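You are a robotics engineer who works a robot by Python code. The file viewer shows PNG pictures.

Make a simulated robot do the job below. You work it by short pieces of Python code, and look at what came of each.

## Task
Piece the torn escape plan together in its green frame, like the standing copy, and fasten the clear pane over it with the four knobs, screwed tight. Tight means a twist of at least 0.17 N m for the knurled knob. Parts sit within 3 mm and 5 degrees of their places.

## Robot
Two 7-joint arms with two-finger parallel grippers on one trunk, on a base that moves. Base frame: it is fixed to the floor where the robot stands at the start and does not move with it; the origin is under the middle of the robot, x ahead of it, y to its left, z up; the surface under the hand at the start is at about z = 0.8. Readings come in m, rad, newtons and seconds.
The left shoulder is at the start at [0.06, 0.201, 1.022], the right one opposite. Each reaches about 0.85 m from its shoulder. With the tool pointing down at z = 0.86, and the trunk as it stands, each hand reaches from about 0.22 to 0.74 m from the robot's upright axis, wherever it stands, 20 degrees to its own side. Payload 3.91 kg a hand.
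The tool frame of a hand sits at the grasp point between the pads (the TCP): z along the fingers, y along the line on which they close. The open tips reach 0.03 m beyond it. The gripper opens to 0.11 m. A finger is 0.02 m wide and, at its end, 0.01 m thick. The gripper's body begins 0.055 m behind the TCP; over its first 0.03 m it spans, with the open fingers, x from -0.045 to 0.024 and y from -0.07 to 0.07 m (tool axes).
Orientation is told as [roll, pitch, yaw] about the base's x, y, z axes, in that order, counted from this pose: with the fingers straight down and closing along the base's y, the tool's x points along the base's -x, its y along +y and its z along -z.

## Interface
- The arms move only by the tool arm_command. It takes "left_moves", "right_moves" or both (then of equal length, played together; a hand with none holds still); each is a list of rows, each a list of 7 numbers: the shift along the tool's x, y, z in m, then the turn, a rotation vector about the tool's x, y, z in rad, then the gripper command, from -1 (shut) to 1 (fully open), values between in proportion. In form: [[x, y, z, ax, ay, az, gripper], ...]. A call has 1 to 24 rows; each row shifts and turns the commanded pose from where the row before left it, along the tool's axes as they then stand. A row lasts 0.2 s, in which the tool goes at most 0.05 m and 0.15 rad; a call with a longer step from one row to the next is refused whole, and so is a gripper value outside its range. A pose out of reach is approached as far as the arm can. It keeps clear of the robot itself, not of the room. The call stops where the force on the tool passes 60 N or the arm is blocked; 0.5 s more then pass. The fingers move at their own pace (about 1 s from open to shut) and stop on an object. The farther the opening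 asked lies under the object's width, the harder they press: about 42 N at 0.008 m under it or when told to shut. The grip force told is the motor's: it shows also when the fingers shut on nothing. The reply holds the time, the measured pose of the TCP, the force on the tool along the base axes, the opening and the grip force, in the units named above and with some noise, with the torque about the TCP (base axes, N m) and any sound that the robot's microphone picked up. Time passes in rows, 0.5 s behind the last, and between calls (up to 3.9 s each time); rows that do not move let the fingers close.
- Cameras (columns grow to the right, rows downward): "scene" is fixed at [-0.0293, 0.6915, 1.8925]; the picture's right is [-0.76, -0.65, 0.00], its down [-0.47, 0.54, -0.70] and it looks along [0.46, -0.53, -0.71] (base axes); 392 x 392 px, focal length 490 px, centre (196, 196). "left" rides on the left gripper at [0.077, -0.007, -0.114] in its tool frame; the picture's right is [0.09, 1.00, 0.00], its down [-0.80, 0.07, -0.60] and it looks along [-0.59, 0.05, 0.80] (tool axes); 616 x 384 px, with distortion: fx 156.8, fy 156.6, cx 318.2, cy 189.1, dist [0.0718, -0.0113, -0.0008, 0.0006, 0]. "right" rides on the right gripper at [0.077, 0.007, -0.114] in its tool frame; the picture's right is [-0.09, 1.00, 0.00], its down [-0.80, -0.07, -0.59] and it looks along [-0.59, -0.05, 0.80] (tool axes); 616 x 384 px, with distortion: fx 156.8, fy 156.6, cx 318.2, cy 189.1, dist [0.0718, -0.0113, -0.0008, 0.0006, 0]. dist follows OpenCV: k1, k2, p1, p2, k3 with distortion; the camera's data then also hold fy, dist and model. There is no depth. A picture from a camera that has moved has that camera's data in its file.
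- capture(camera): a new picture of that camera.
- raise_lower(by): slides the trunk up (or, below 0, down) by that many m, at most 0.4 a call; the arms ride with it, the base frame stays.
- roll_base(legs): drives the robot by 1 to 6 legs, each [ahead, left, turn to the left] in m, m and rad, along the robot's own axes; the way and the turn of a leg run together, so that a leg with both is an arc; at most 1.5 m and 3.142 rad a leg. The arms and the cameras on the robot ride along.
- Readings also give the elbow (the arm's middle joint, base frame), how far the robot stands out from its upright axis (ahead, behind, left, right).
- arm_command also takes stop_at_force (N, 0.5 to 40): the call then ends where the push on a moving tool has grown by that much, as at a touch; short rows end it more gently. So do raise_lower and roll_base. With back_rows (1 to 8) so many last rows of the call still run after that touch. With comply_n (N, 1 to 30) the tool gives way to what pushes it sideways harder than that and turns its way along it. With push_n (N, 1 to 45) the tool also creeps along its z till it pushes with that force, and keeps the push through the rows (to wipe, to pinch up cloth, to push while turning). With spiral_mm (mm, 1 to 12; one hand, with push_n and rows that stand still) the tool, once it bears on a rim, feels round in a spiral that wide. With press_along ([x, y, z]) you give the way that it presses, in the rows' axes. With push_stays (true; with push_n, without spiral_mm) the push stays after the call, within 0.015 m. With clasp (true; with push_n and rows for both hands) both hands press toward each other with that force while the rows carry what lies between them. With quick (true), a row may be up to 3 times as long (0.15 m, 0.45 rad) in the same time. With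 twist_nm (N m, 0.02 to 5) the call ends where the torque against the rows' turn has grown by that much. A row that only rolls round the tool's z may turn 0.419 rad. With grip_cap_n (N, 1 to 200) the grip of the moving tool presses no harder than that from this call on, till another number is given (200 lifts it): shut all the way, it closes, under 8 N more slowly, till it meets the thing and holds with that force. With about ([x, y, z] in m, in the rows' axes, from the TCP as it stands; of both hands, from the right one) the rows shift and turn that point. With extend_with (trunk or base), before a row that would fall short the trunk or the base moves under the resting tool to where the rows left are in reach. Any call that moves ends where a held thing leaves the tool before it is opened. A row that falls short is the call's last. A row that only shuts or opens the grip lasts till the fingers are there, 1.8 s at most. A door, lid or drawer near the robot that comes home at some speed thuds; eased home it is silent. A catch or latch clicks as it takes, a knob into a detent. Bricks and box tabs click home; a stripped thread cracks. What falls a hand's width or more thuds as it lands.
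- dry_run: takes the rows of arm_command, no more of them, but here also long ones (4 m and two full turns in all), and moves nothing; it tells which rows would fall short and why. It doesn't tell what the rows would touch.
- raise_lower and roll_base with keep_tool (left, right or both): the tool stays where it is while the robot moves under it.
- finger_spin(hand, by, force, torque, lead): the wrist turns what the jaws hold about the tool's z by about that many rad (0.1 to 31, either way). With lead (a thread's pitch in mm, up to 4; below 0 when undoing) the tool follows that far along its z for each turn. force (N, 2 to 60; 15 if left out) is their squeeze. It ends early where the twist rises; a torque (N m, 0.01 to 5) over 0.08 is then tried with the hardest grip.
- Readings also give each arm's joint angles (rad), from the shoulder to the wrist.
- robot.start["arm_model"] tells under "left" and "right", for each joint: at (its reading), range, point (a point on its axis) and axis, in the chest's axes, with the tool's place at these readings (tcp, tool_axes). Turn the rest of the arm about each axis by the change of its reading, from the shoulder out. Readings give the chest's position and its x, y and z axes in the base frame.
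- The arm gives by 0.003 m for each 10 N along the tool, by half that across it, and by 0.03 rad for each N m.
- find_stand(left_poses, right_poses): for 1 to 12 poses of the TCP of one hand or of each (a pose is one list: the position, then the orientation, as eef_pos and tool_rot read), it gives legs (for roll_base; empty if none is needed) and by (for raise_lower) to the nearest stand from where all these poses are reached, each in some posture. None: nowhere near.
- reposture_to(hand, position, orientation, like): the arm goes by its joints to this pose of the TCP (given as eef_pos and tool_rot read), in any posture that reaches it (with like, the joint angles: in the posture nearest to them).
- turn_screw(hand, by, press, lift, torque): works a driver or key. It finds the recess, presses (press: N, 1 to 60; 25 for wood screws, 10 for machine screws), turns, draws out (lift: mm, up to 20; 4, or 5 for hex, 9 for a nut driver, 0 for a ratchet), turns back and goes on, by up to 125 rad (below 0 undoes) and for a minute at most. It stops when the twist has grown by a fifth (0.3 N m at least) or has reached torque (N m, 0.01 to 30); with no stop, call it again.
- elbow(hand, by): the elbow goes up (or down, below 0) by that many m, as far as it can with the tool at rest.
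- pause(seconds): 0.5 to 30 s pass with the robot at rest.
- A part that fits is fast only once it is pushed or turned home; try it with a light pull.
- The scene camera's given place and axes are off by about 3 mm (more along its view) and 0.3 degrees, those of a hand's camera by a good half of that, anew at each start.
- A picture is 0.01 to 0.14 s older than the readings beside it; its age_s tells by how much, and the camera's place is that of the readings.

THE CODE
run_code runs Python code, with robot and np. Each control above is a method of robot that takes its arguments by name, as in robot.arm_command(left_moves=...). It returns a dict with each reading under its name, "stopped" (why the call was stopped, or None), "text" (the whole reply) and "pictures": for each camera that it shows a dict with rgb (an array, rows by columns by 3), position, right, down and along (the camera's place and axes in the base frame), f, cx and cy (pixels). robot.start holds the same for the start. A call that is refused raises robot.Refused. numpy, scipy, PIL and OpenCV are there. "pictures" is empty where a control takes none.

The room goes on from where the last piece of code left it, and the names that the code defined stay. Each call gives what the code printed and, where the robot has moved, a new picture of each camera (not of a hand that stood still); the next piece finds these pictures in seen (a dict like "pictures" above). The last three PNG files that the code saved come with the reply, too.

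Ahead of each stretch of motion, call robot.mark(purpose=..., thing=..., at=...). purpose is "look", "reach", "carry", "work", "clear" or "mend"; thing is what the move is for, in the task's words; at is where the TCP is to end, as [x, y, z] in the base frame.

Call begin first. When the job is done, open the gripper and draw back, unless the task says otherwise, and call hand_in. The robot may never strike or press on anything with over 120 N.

Request:
begin()

```text
The code runs in /workdir/runs/start0.
clock: 0.0
left_eef_pos: [0.435, 0.1904, 1.04]
left_tool_rot: [0.0, 0.002, -0.001]
left_contact_force: [0.1, 0.8, -0.5]
left_wrist_torque: [0.01, 0.01, -0.05]
left_grip_width: 0.11
left_gripper_force: 0.0
left_joint angles: [-0.202, 0.281, 0.031, 1.677, -0.365, 1.286, 0.354]
left_elbow: [0.1515, 0.2962, 1.3331]
right_eef_pos: [0.4052, -0.184, 1.1094]
right_tool_rot: [0.0, 0.001, 0.001]
right_contact_force: [0.4, -1.2, 0.3]
right_wrist_torque: [0.01, 0.01, 0.03]
right_grip_width: 0.1101
right_gripper_force: 0.0
right_joint angles: [-0.161, 0.173, 0.194, 1.604, -0.361, 1.497, 0.405]
right_elbow: [0.1185, -0.3083, 1.3401]
trunk travel left (down, up): [-0.466, 0.124]
robot x, y, heading: [0.0, -0.0003, 0.005]
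stands out: [0.483, 0.287, 0.364, 0.38]
chest position: [0.0006, -0.0007, 1.0219]
chest axes: [[1.0, 0.0, -0.0015], [0.0, 1.0, 0.0], [0.0015, 0.0, 1.0]]
at 0 s; pictures: scene, right, left
```

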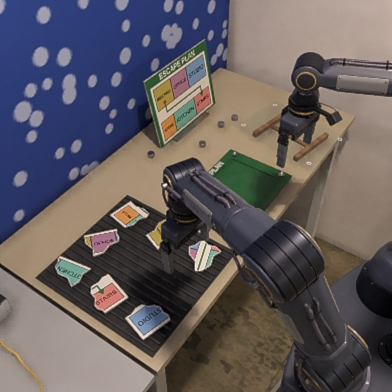

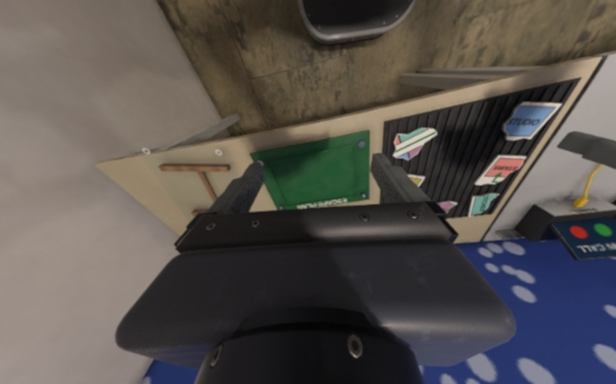

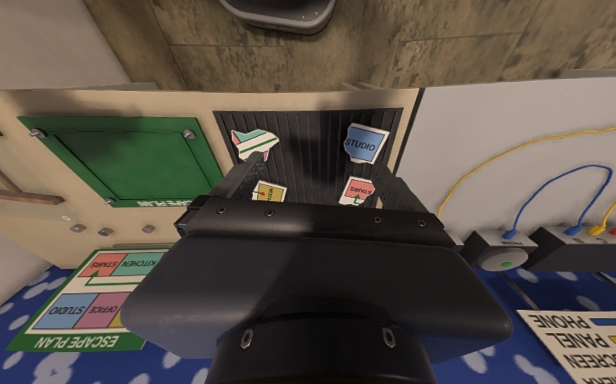

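```python
import numpy as np, cv2, os
from PIL import Image
S=robot.start
print(S.keys())
for k,v in S['pictures'].items():
    print(k,{a:(b if a!='rgb' else b.shape) for a,b in v.items()})
print(S['arm_model'])
print(os.listdir('.'))
def up(rgb,name,box=None,s=3):
    im=Image.fromarray(np.asarray(rgb).astype(np.uint8))
    if box: im=im.crop(box)
    im=im.resize((int(im.width*s),int(im.height*s)),Image.BICUBIC); im.save(name)
up(S['pictures']['scene']['rgb'],'a.png',(0,20,360,380),4)
up(S['pictures']['left']['rgb'],'b.png',(0,70,440,370),3.5)
up(S['pictures']['right']['rgb'],'c.png',(90,70,600,250),3)
```

```text
dict_keys(['stopped', 'text', 'clock', 'left_eef_pos', 'left_tool_rot', 'left_contact_force', 'left_wrist_torque', 'left_grip_width', 'left_gripper_force', 'left_joint angles', 'left_elbow', 'right_eef_pos', 'right_tool_rot', 'right_contact_force', 'right_wrist_torque', 'right_grip_width', 'right_gripper_force', 'right_joint angles', 'right_elbow', 'trunk travel left (down, up)', 'robot x, y, heading', 'stands out', 'chest position', 'chest axes', 'pictures', 'arm_model'])
scene {'position': array([-0.0293,  0.6915,  1.8925]), 'right': array([-0.7568, -0.6537,  0.    ]), 'down': array([-0.4664,  0.54  , -0.7006]), 'along': array([ 0.458 , -0.5302, -0.7136]), 'f': 490.4, 'cx': 196.0, 'cy': 196.0, 'age_s': 0.073, 'rgb': (392, 392, 3)}
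right {'position': array([ 0.328 , -0.1774,  1.2232]), 'right': array([ 8.890e-02,  9.961e-01, -5.000e-04]), 'down': array([ 0.8001, -0.0711,  0.5956]), 'along': array([ 0.5932, -0.0533, -0.8033]), 'f': 156.8, 'cx': 318.2, 'cy': 189.1, 'fy': 156.6, 'dist': array([ 0.0718, -0.0113, -0.0008,  0.0006,  0.    ]), 'model': 'radial', 'age_s': 0.026, 'rgb': (384, 616, 3)}
left {'position': array([0.3572, 0.1834, 1.1534]), 'right': array([-8.90e-02,  9.96e-01, -8.00e-04]), 'down': array([0.8012, 0.072 , 0.5941]), 'along': array([ 0.5917,  0.0523, -0.8044]), 'f': 156.8, 'cx': 318.2, 'cy': 189.1, 'fy': 156.6, 'dist': array([ 0.0718, -0.0113, -0.0008,  0.0006,  0.    ]), 'model': 'radial', 'age_s': 0.025, 'rgb': (384, 616, 3)}
{'left': {'at': [-0.20298, 0.28152, 0.03072, 1.67691, -0.36408, 1.28561, 0.3543], 'range': [[-2.25147, 2.25147], [-1.46608, 2.05949], [-2.56563, 2.56563], [0.03491, 2.6529], [-2.86234, 2.86234], [-2.00713, 2.00713], [-3.00197, 3.00197]], 'point': [[0.0587, 0.1462, -0.1509], [0.0584, 0.2014, 0.0003], [0.0859, 0.2295, 0.0938], [0.1499, 0.295, 0.312], [0.2399, 0.2617, 0.2841], [0.4309, 0.1911, 0.2248], [0.4311, 0.1911, 0.1548]], 'axis': [[-0.0014, 0.3429, 0.9394], [0.2022, 0.9201, -0.3356], [-0.2707, -0.2768, -0.922], [0.231, 0.9111, -0.3413], [-0.9006, 0.333, 0.2794], [0.347, 0.9379, 0.0007], [-0.0021, 0.0001, 1.0]], 'slides': [False, False, False, False, False, False, False], 'tcp': [0.4314, 0.1911, 0.0198], 'tool_axes': [[-1.0, 0.0, -0.0021], [0.0, 1.0, -0.0001], [0.0021, -0.0001, -1.0]]}, 'right': {'at': [-0.16022, 0.17349, 0.19426, 1.60466, -0.36198, 1.49749, 0.40474], 'range': [[-2.25147, 2.25147], [-1.46608, 2.05949], [-2.56563, 2.56563], [0.03491, 2.6529], [-2.86234, 2.86234], [-2.00713, 2.00713], [-3.00197, 3.00197]], 'point': [[0.0587, -0.1462, -0.1509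], [0.0584, -0.2014, 0.0003], [0.0756, -0.233, 0.0951], [0.1156, -0.3068, 0.3163], [0.2071, -0.2676, 0.3092], [0.4017, -0.1844, 0.2941], [0.4019, -0.1844, 0.2241]], 'axis': [[0.0014, 0.3429, -0.9394], [-0.16, 0.9274, 0.3383], [0.169, -0.3119, 0.935], [-0.3447, 0.87, 0.3525], [0.9171, 0.3922, -0.0712], [-0.3933, 0.9194, -0.0007], [0.0022, 0.0001, -1.0]], 'slides': [False, False, False, False, False, False, False], 'tcp': [0.4022, -0.1844, 0.0891], 'tool_axes': [[-1.0, 0.0006, -0.0022], [0.0006, 1.0, 0.0001], [0.0022, 0.0001, -1.0]]}}
['now.json', '.link', '.new', '.mark', '.shown', 'printed.txt', 'pics']
at 0 s; pictures: a.png, b.png, c.png
```

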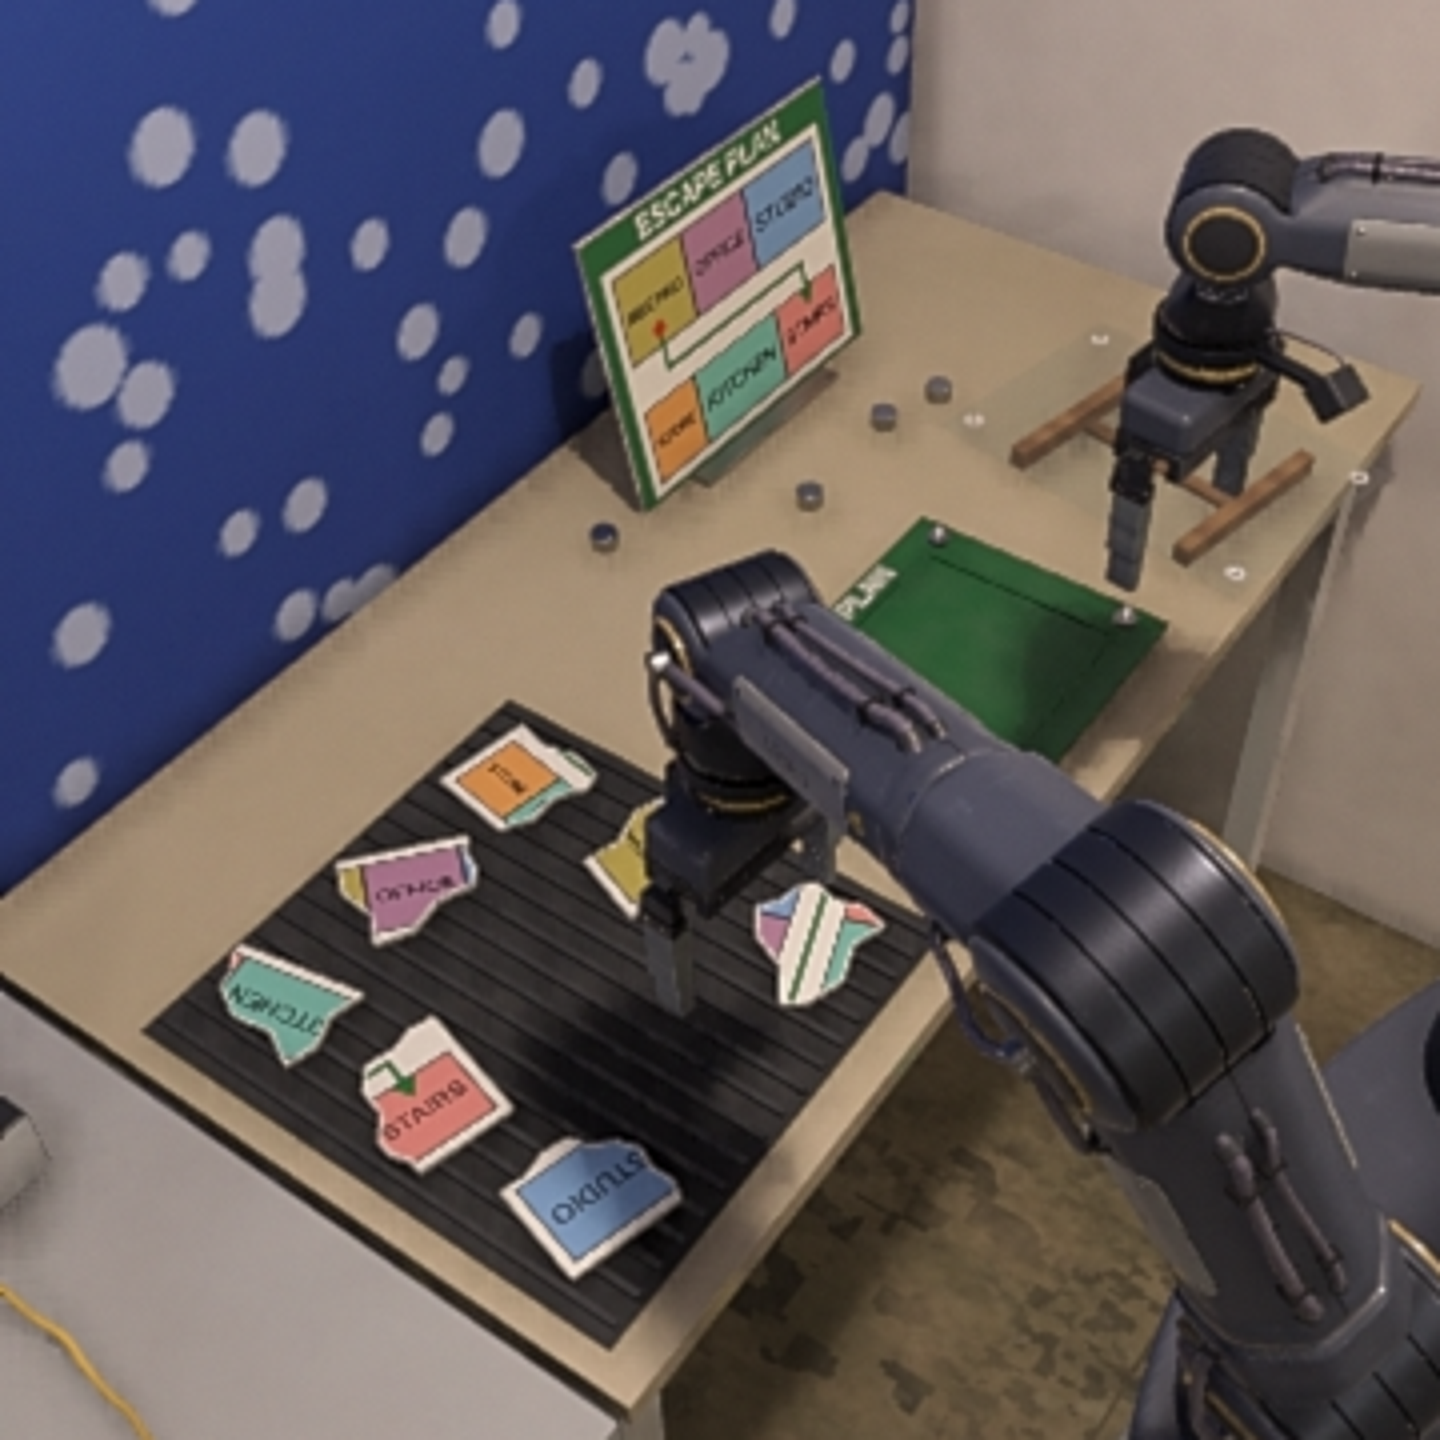

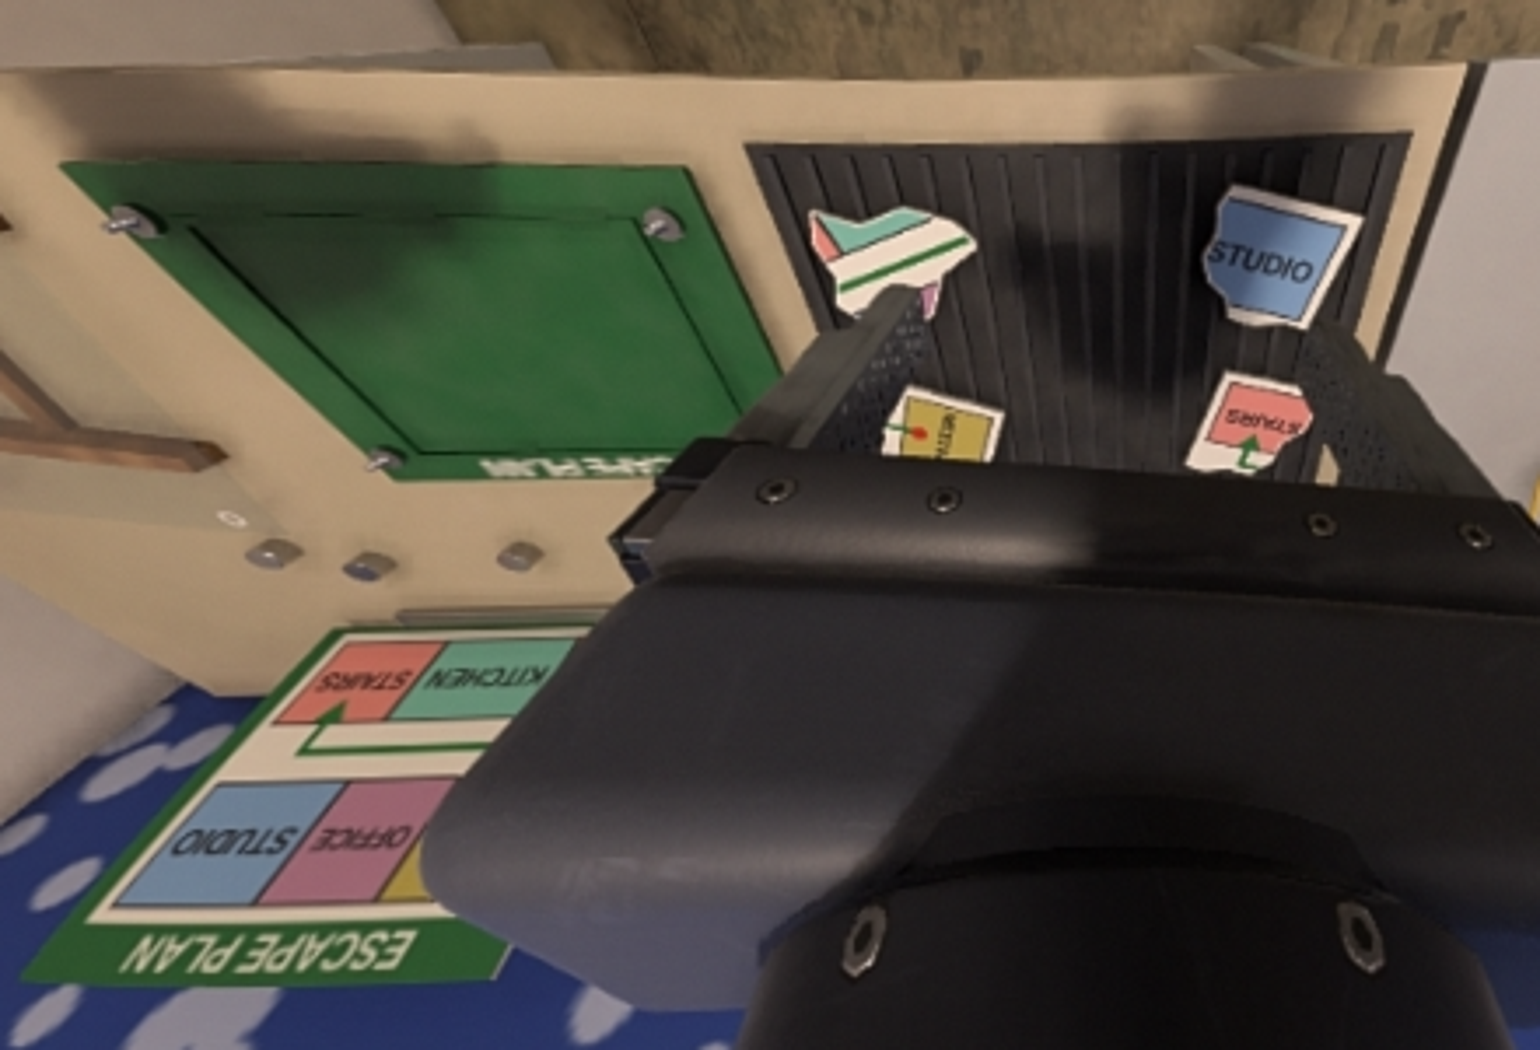

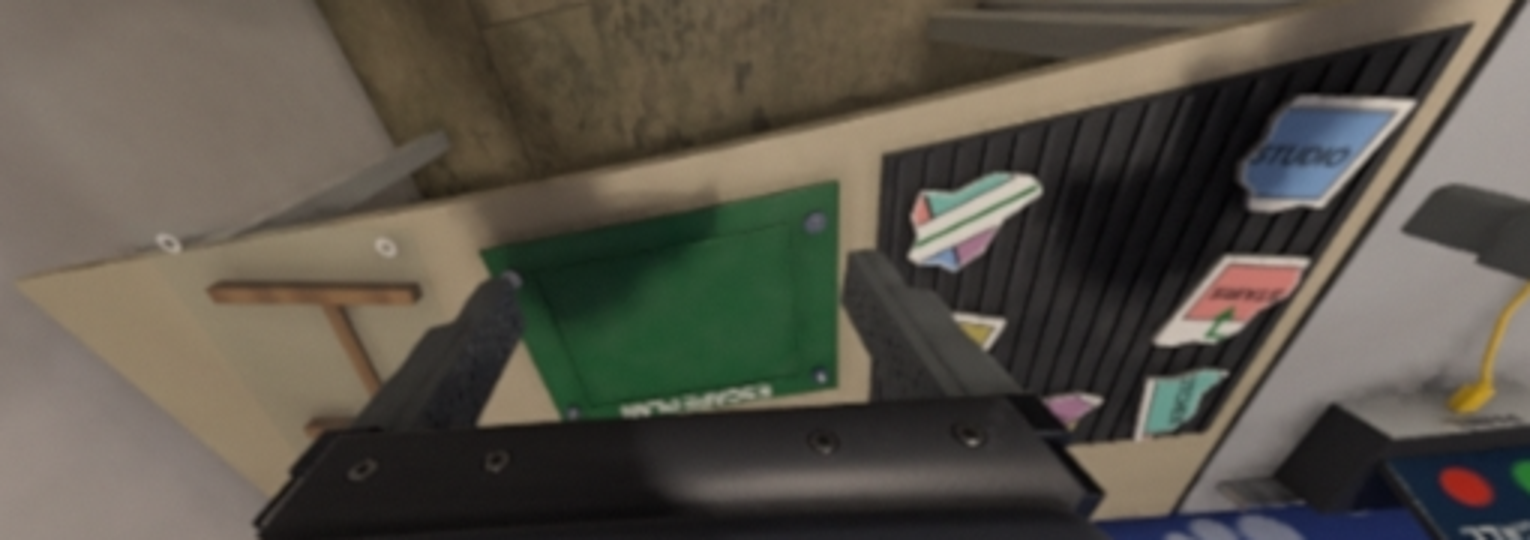

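```python
from scipy.spatial.transform import Rotation as Rot
def cam_R(c): return np.array([c['right'],c['down'],c['along']],float)
def proj(c,P):
    P=np.asarray(P,float); q=(P-c['position'])@cam_R(c).T
    x=q[...,0]/q[...,2]; y=q[...,1]/q[...,2]
    if 'dist' in c:
        k1,k2,p1,p2,k3=c['dist']; r2=x*x+y*y
        bad=r2>5.2
        rad=1+k1*r2+k2*r2*r2+k3*r2**3
        xd=x*rad+2*p1*x*y+p2*(r2+2*x*x); yd=y*rad+p1*(r2+2*y*y)+2*p2*x*y
        x=np.where(bad,-99,xd); y=np.where(bad,-99,yd)
    u=c['f']*x+c['cx']; v=c.get('fy',c['f'])*y+c['cy']
    u=np.where(q[...,2]>0,u,-1e4)
    return np.stack([u,v],-1)
def ray(c,uv):
    uv=np.asarray(uv,float)
    xd=(uv[...,0]-c['cx'])/c['f']; yd=(uv[...,1]-c['cy'])/c.get('fy',c['f'])
    x,y=xd.copy(),yd.copy()
    if 'dist' in c:
        k1,k2,p1,p2,k3=c['dist']
        for _ in range(60):
            r2=x*x+y*y; rad=1+k1*r2+k2*r2*r2+k3*r2**3
            x=(xd-(2*p1*x*y+p2*(r2+2*x*x)))/rad; y=(yd-(p1*(r2+2*y*y)+2*p2*x*y))/rad
    d=np.stack([x,y,np.ones_like(x)],-1)@cam_R(c)
    return d/np.linalg.norm(d,axis=-1,keepdims=True)
def onz(c,uv,z):
    d=ray(c,uv); t=(z-c['position'][2])/d[...,2]
    return c['position']+d*t[...,None]
def tri(obs):
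    A=np.zeros((3,3));b=np.zeros(3)
    for c,uv in obs:
        d=ray(c,uv); M=np.eye(3)-np.outer(d,d); A+=M; b+=M@c['position']
    P=np.linalg.solve(A,b)
    return P,[np.round(proj(c,P)-uv,1) for c,uv in obs]
def cap(name,n=1):
    acc=None
    for i in range(n):
        r=robot.capture(camera=name); c=r['pictures'][name]
        acc=c['rgb'].astype(np.float32) if acc is None else acc+c['rgb']
    c=dict(c); c['rgb']=acc/n; c['name']=name
    return c
# top view: image up = +x, image left = +y
def rect(c,z,x0,x1,y0,y1,res=0.0005,interp=cv2.INTER_CUBIC):
    xs=np.arange(x1,x0,-res); ys=np.arange(y1,y0,-res)
    X,Y=np.meshgrid(xs,ys,indexing='ij')
    uv=proj(c,np.stack([X,Y,np.full_like(X,z)],-1)).astype(np.float32)
    return np.clip(cv2.remap(np.asarray(c['rgb'],np.float32),uv[...,0]-PO,uv[...,1]-PO,interp),0,255).astype(np.uint8)
PO=0.0
def grid(im,x0,x1,y0,y1,res,step=0.05,lab=True):
    im=im.copy(); ov=im.copy()
    for x in np.arange(np.ceil(x0/step)*step,x1,step):
        r=int(round((x1-x)/res)); cv2.line(ov,(0,r),(im.shape[1],r),(0,255,255),1)
    for y in np.arange(np.ceil(y0/step)*step,y1,step):
        q=int(round((y1-y)/res)); cv2.line(ov,(q,0),(q,im.shape[0]),(0,255,255),1)
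    im=cv2.addWeighted(ov,0.3,im,0.7,0)
    for x in np.arange(np.ceil(x0/step)*step,x1,step):
        r=int(round((x1-x)/res)); cv2.putText(im,'%.2f'%x,(2,r-2),0,0.4,(255,255,0),1)
    for y in np.arange(np.ceil(y0/step)*step,y1,step):
        q=int(round((y1-y)/res)); cv2.putText(im,'%.2f'%y,(q+2,12),0,0.4,(255,255,0),1)
    return im
def save(im,n): Image.fromarray(np.clip(im,0,255).astype(np.uint8)).save(n)
r=robot.capture(camera='scene'); print(r.keys(), r['text'])
C0={k:cap(k,6) for k in ['scene','left','right']}
print(robot.capture(camera='scene')['text'])
B=(0.15,0.9,-0.7,0.5)
for k,n in zip(C0,'abc'):
    save(grid(rect(C0[k],0.8,*B,res=0.0008),*B,0.0008),n+'.png')
```

```text
dict_keys(['stopped', 'text', 'taken', 'pictures']) taken
taken
at 0 s; pictures: a.png, b.png, c.png
```

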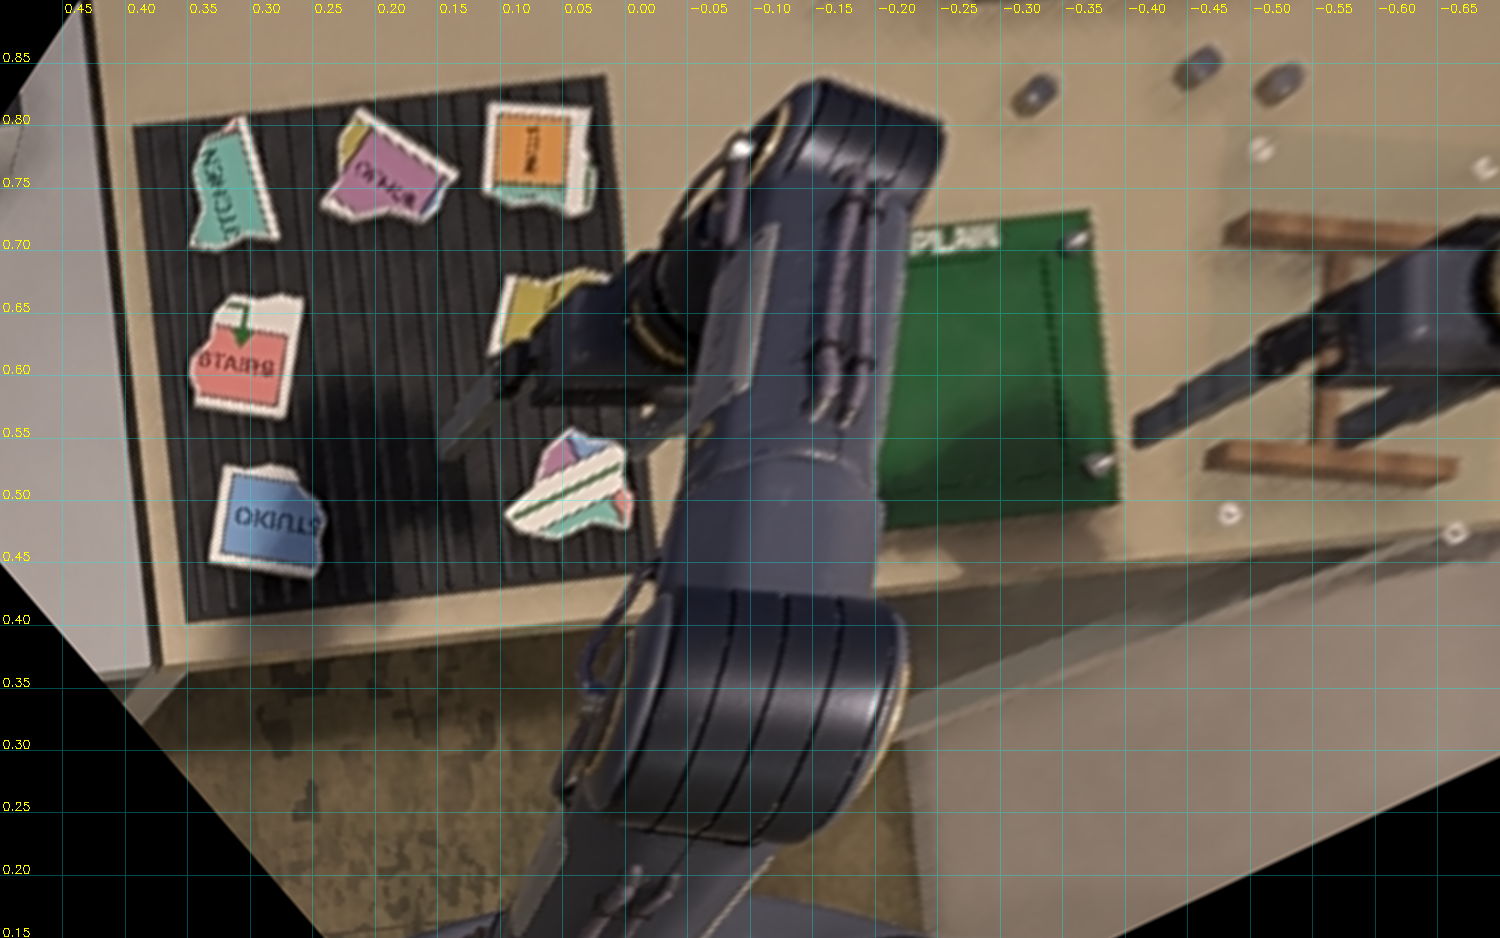

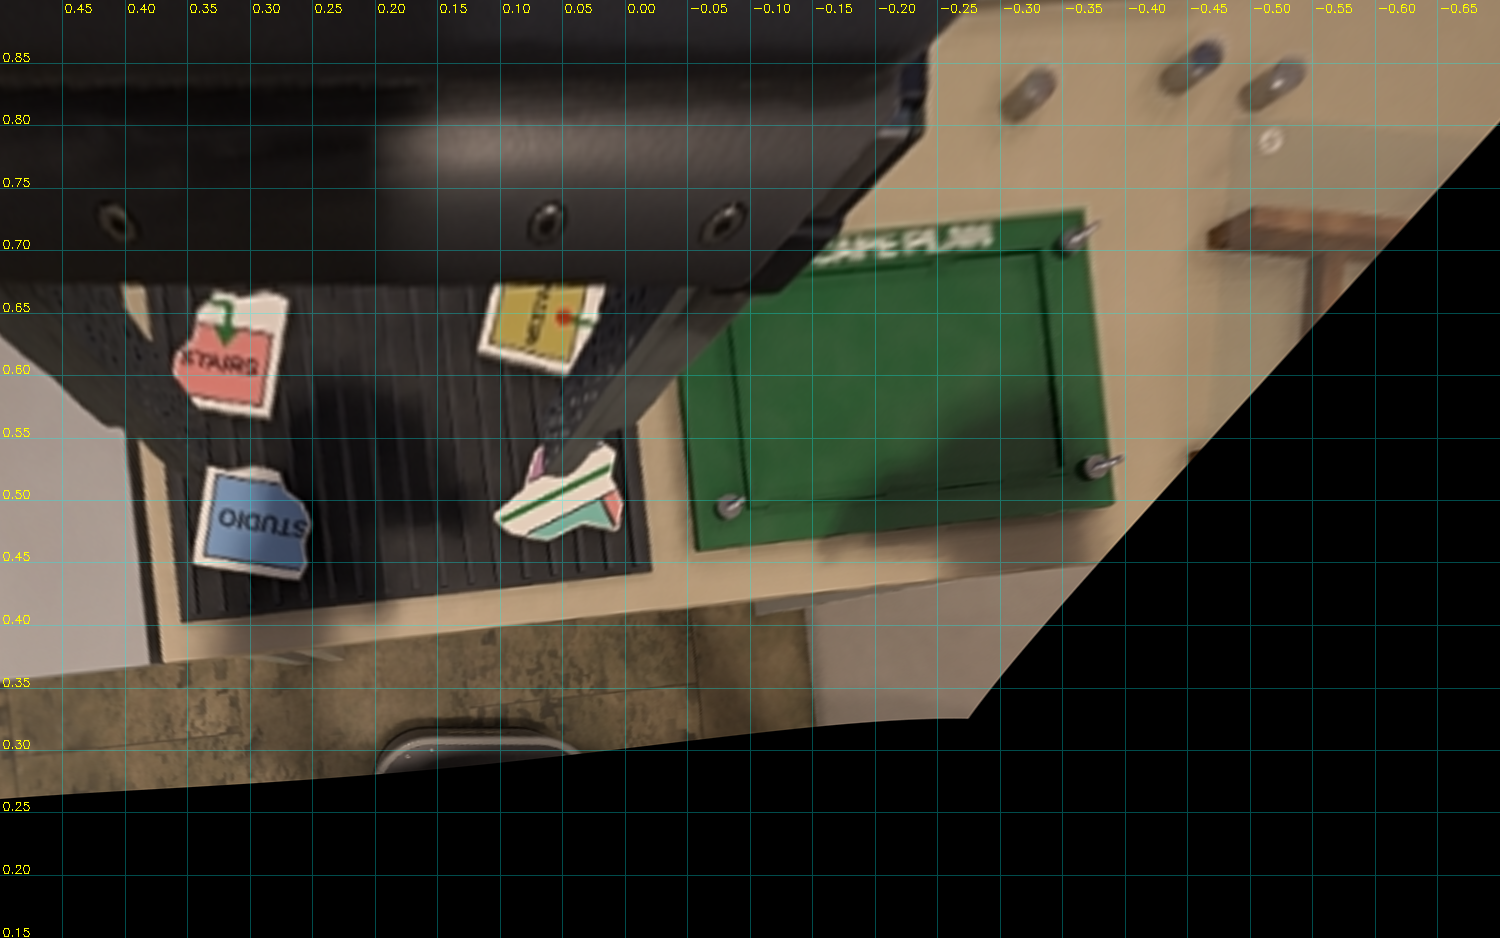

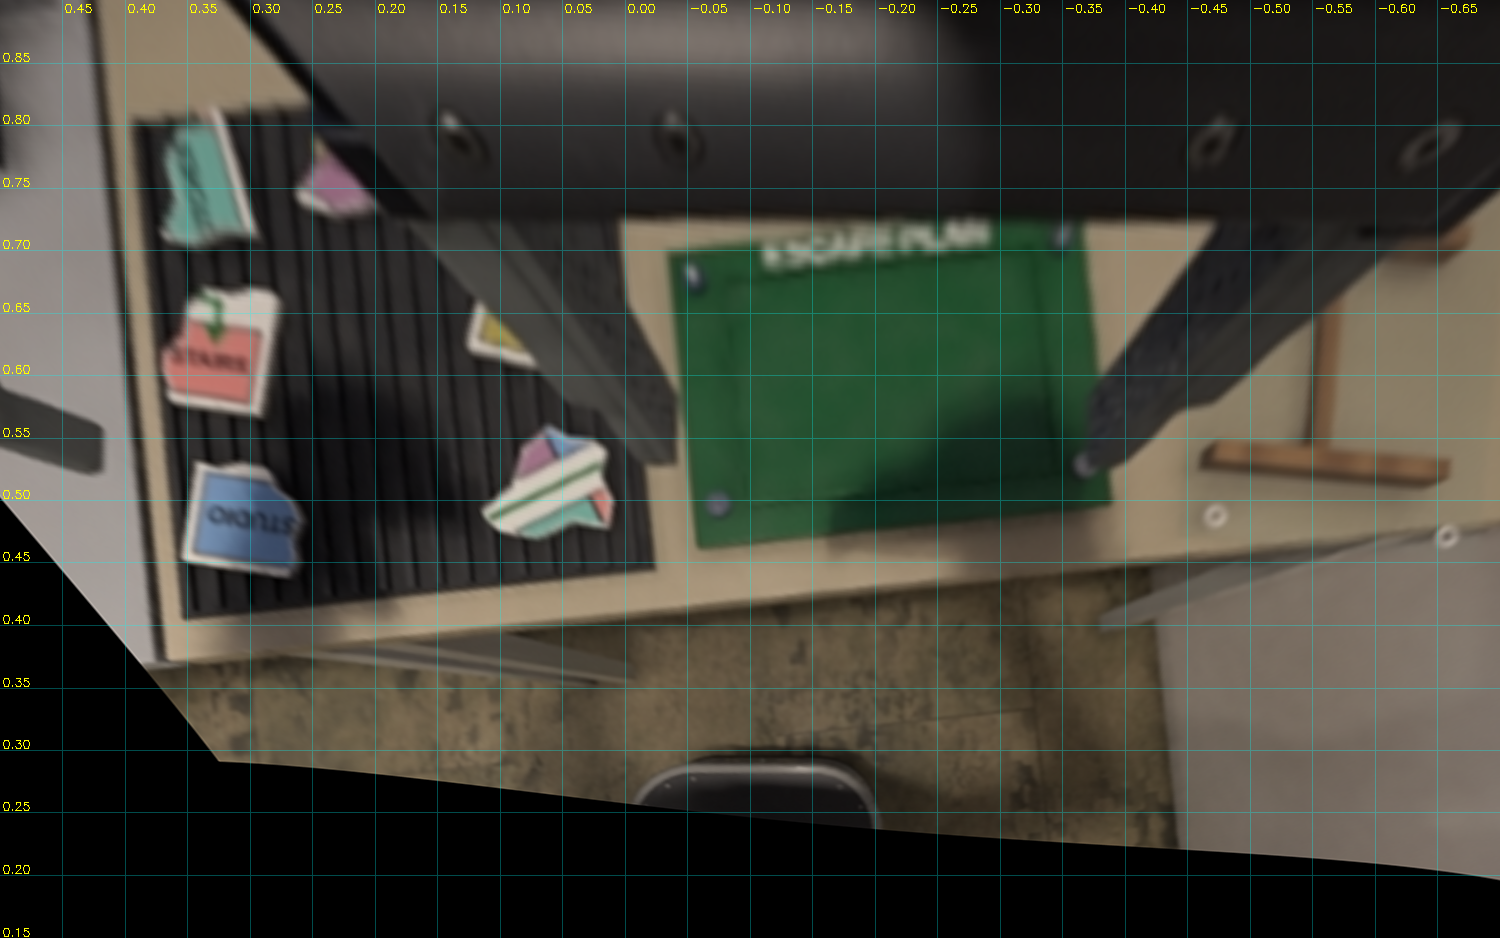

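```python
C0={k:cap(k,16) for k in ['scene','left','right']}
def gam(rgb,g=0.6): return 255*(np.clip(np.asarray(rgb,np.float32),0,255)/255)**g
up(gam(C0['left']['rgb']),'a.png',(200,95,420,215),7)
up(gam(C0['left']['rgb'],0.75),'b.png',(0,100,230,260),6.5)
up(gam(C0['scene']['rgb'],1),'c.png',(200,90,360,200),9)
```

```text
at 0 s; pictures: a.png, b.png, c.png
```

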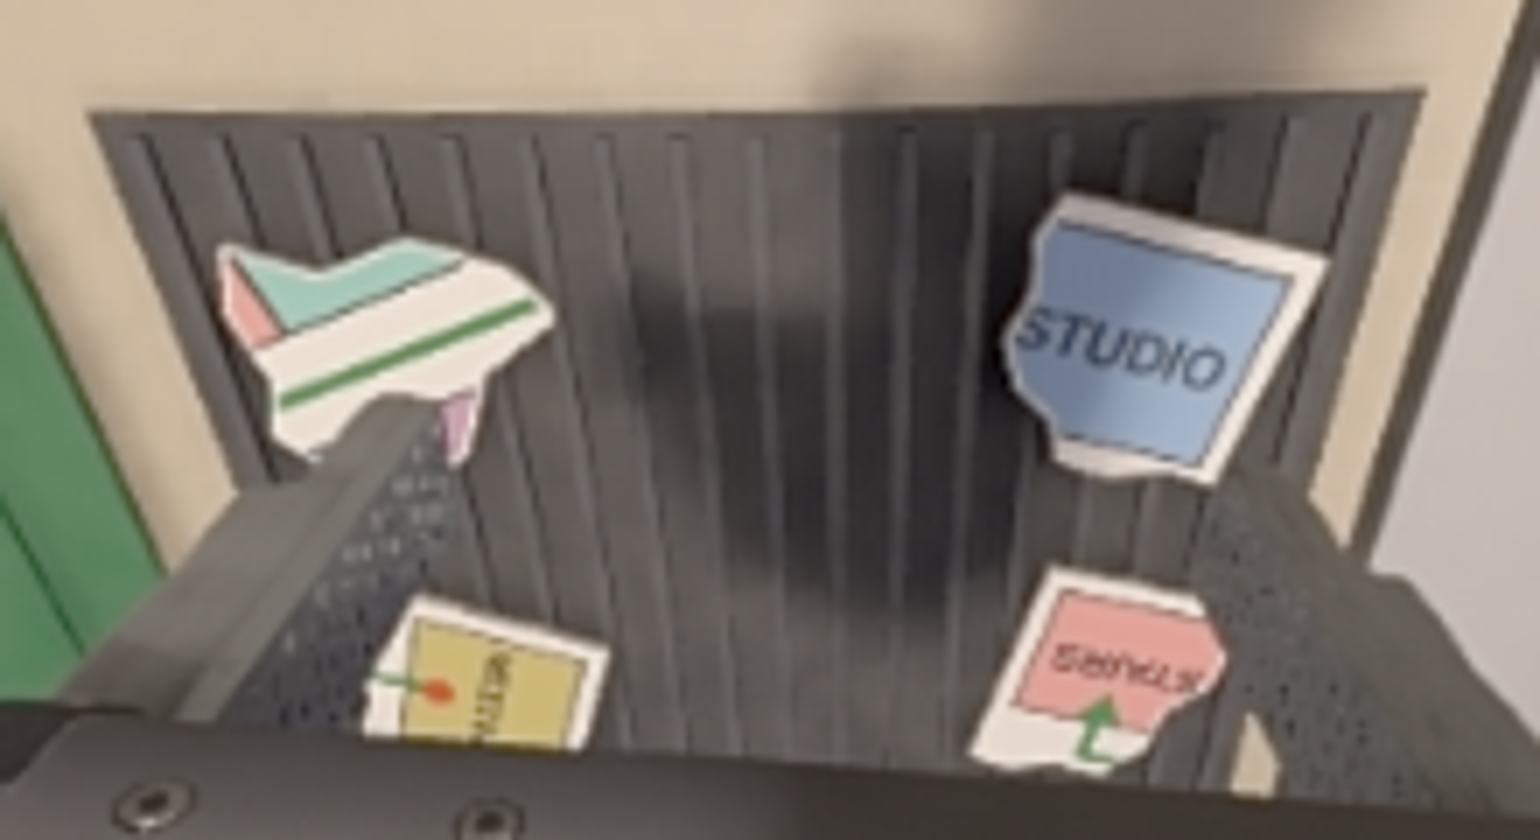

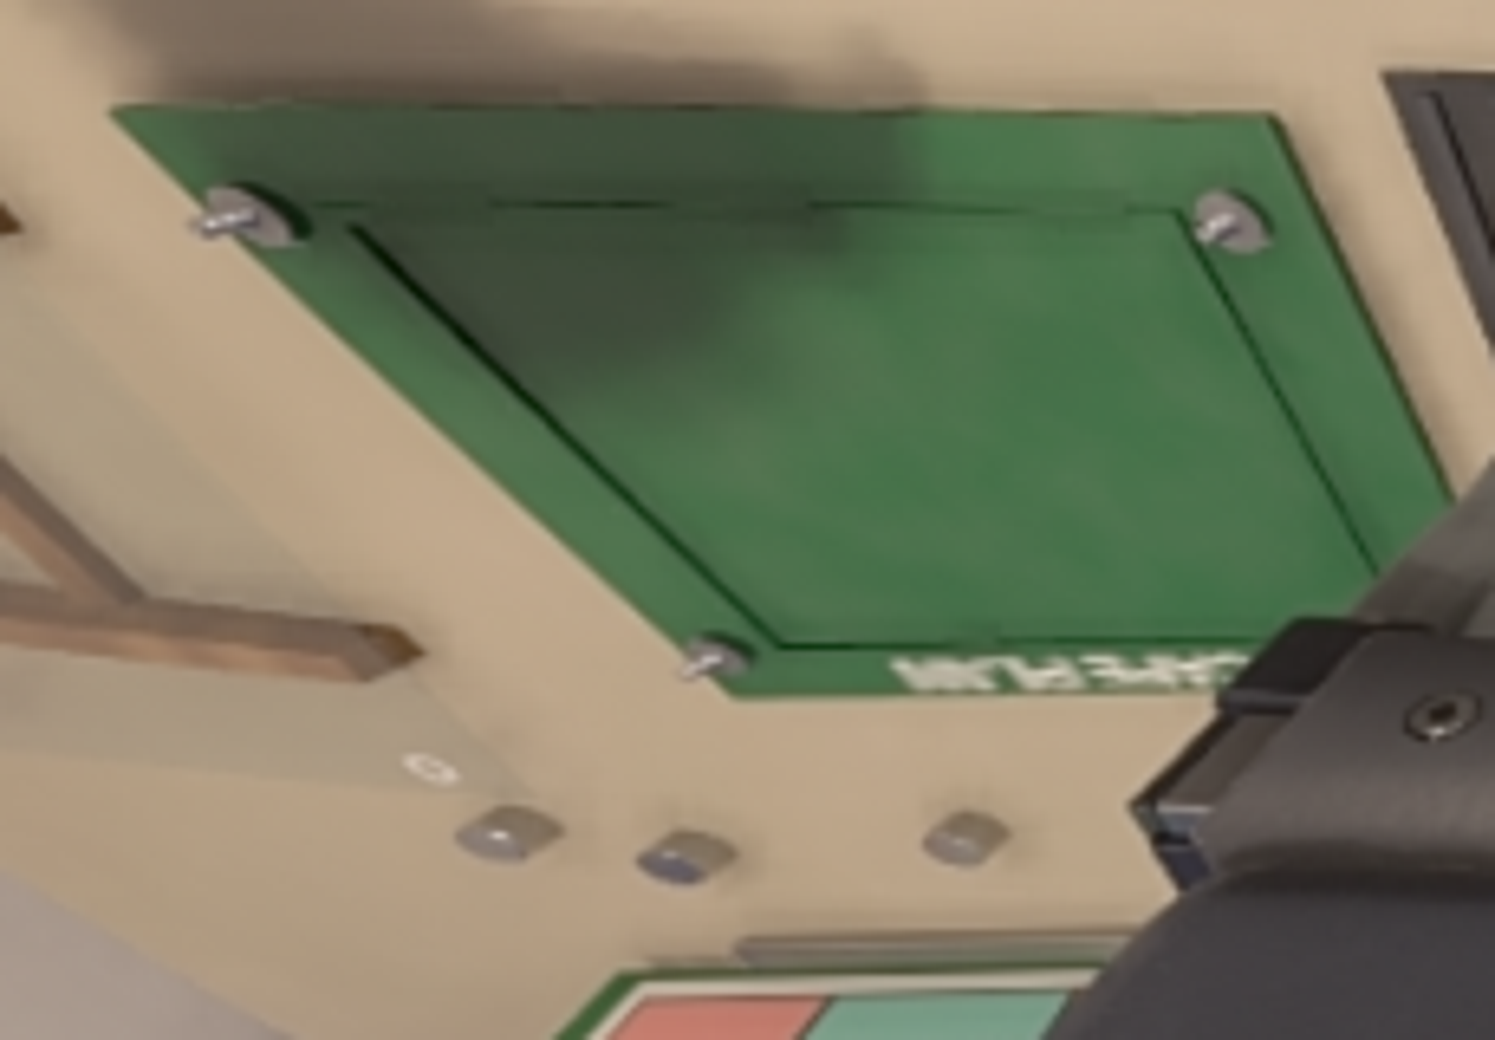

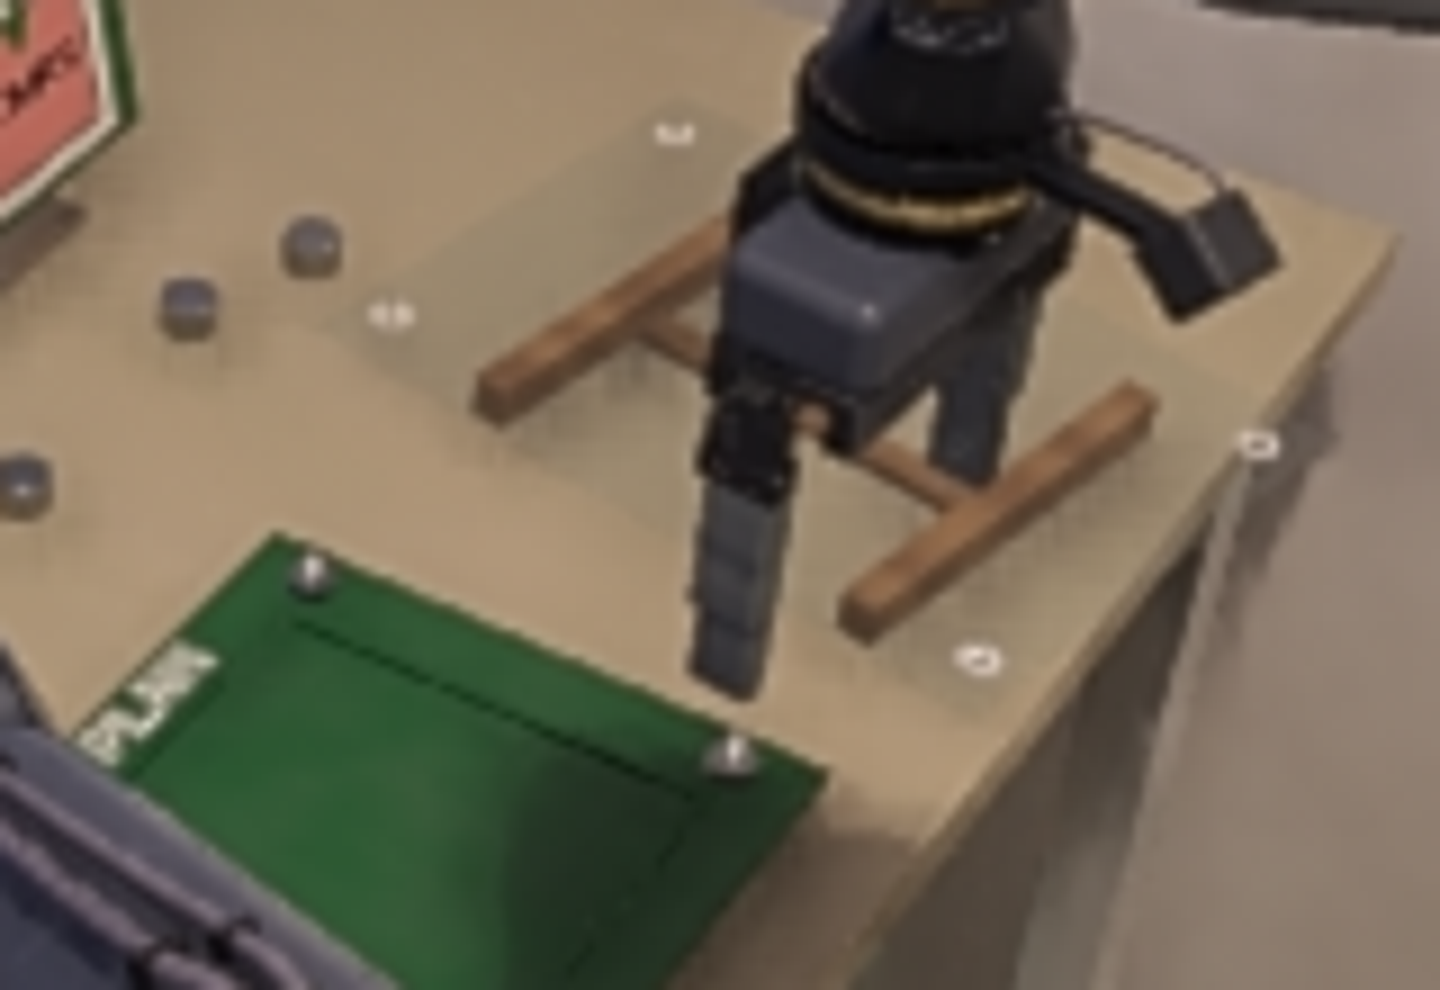

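```python
# pixel coords with centre of first pixel at 0.5
def frombig(cname,px,py,res=0.0008,B=(0.15,0.9,-0.7,0.5)):
    P=np.array([B[1]-px*0-py*res,B[3]-px*res,0.8]); return (C0[cname],proj(C0[cname],P)+0.5)
def T(name,**k):
    P,e=tri([frombig({'s':'scene','l':'left','r':'right'}[a],*b) for a,b in k.items()]); print(name,P.round(4),e); return P
T('studio corner',s=(208,561),l=(193,563),r=(181,561))
T('stairs corner',s=(286,418),l=(270,418),r=(262,416))
T('mat corner',s=(186,623),l=(181,623),r=(183,620))
T('frame NR',s=(1120,504),l=(1115,505),r=(1112,504))
T('frame NL',l=(696,551),r=(698,549))
T('frame FR',s=(1089,210),l=(1085,209))
T('collar NL',l=(729,507),r=(718,504))
T('collar NR',l=(1096,467),s=(1099,465),r=(1085,464))
T('studtip NL',l=(742,500),r=(718,500))
T('studtip NR',l=(1122,459),s=(1110,457))
T('hole NL',s=(1230,514),r=(1215,516))
T('hole NR',s=(1455,532),r=(1447,536))
T('hole FL',s=(1262,149),l=(1271,141))
T('knob2',s=(1041,89),l=(1041,82))
T('knob3',s=(1207,60),l=(1209,54))
T('knob4',s=(1290,78),l=(1292,72))
T('table corner',s=(162,667),r=(166,660),l=(162,662))
print(onz(C0['scene'],(604/4,20+533/4),0.814))
print(onz(C0['scene'],(1099/4,20+339/4),0.82))
for p in [(648,510),(860,334),(1420,382),(885,192)]: print(onz(C0['scene'],(p[0]/4,20+p[1]/4),0.80))
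up(C0['scene']['rgb'],'a.png',(130,30,250,170),9)
up(gam(C0['scene']['rgb']),'b.png',(180,130,392,392),4)
up(gam(C0['right']['rgb'],1),'c.png',(90,110,290,250),7)
```

```text
studio corner [0.446  0.339  0.8144] [array([-1. , -0.6]), array([-0.5, -0.4]), array([ 0.9, -1.1])]
stairs corner [0.5584 0.2783 0.8142] [array([-1.1, -0.2]), array([-1.2, -0.2]), array([ 1.3, -0.9])]
mat corner [0.4019 0.3531 0.8024] [array([-1.2, -0.5]), array([-1.1, -0.2]), array([ 1.6, -1.6])]
frame NR [ 0.495  -0.3884  0.8036] [array([-1.2,  0.2]), array([-1.6, -0.4]), array([-0.8, -0.6])]
frame NL [ 0.4613 -0.0568  0.7994] [array([0.1, 0.6]), array([ 0. , -0.4])]
frame FR [ 0.731  -0.3677  0.801 ] [array([-0.9, -0.1]), array([-1.2, -0.7])]
collar NL [ 0.4929 -0.0755  0.81  ] [array([0.1, 0.7]), array([ 0. , -0.5])]
collar NR [ 0.5225 -0.3636  0.8108] [array([-2.2, -0.1]), array([-1.4,  0.3]), array([-0.8, -0.9])]
studtip NL [ 0.4933 -0.0778  0.8196] [array([0. , 0.1]), array([ 0. , -0.1])]
studtip NR [ 0.5256 -0.3734  0.8142] [array([-0.1, -0.5]), array([-0.2, -0.2])]
hole NL [ 0.4749 -0.4511  0.8295] [array([-0.7, -0.3]), array([-0.6, -0.9])]
hole NR [ 0.4706 -0.6556  0.8036] [array([-0.5,  0.3]), array([-1.1, -0.2])]
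hole FL [ 0.7715 -0.4939  0.8121] [array([-0.8, -0.2]), array([-1.2, -0.8])]
knob2 [ 0.8166 -0.3157  0.8139] [array([-1. ,  0.2]), array([-1.5, -0.3])]
knob3 [ 0.8436 -0.4522  0.8095] [array([-0.9,  0. ]), array([-1.4, -0.5])]
knob4 [ 0.8316 -0.5207  0.8073] [array([-1. , -0.1]), array([-1.5, -0.7])]
table corner [0.37  0.371 0.798] [array([-1.8, -0.9]), array([ 1.2, -2. ]), array([-0.6, -0.8])]
[ 0.9096652  -0.16347932  0.814     ]
[ 0.74901217 -0.6612717   0.82      ]
[ 0.91446934 -0.22121827  0.8       ]
[ 0.94144606 -0.54366763  0.8       ]
[ 0.49849659 -0.82477611  0.8       ]
[ 1.08385416 -0.75931456  0.8       ]
at 0 s; pictures: a.png, b.png, c.png
```

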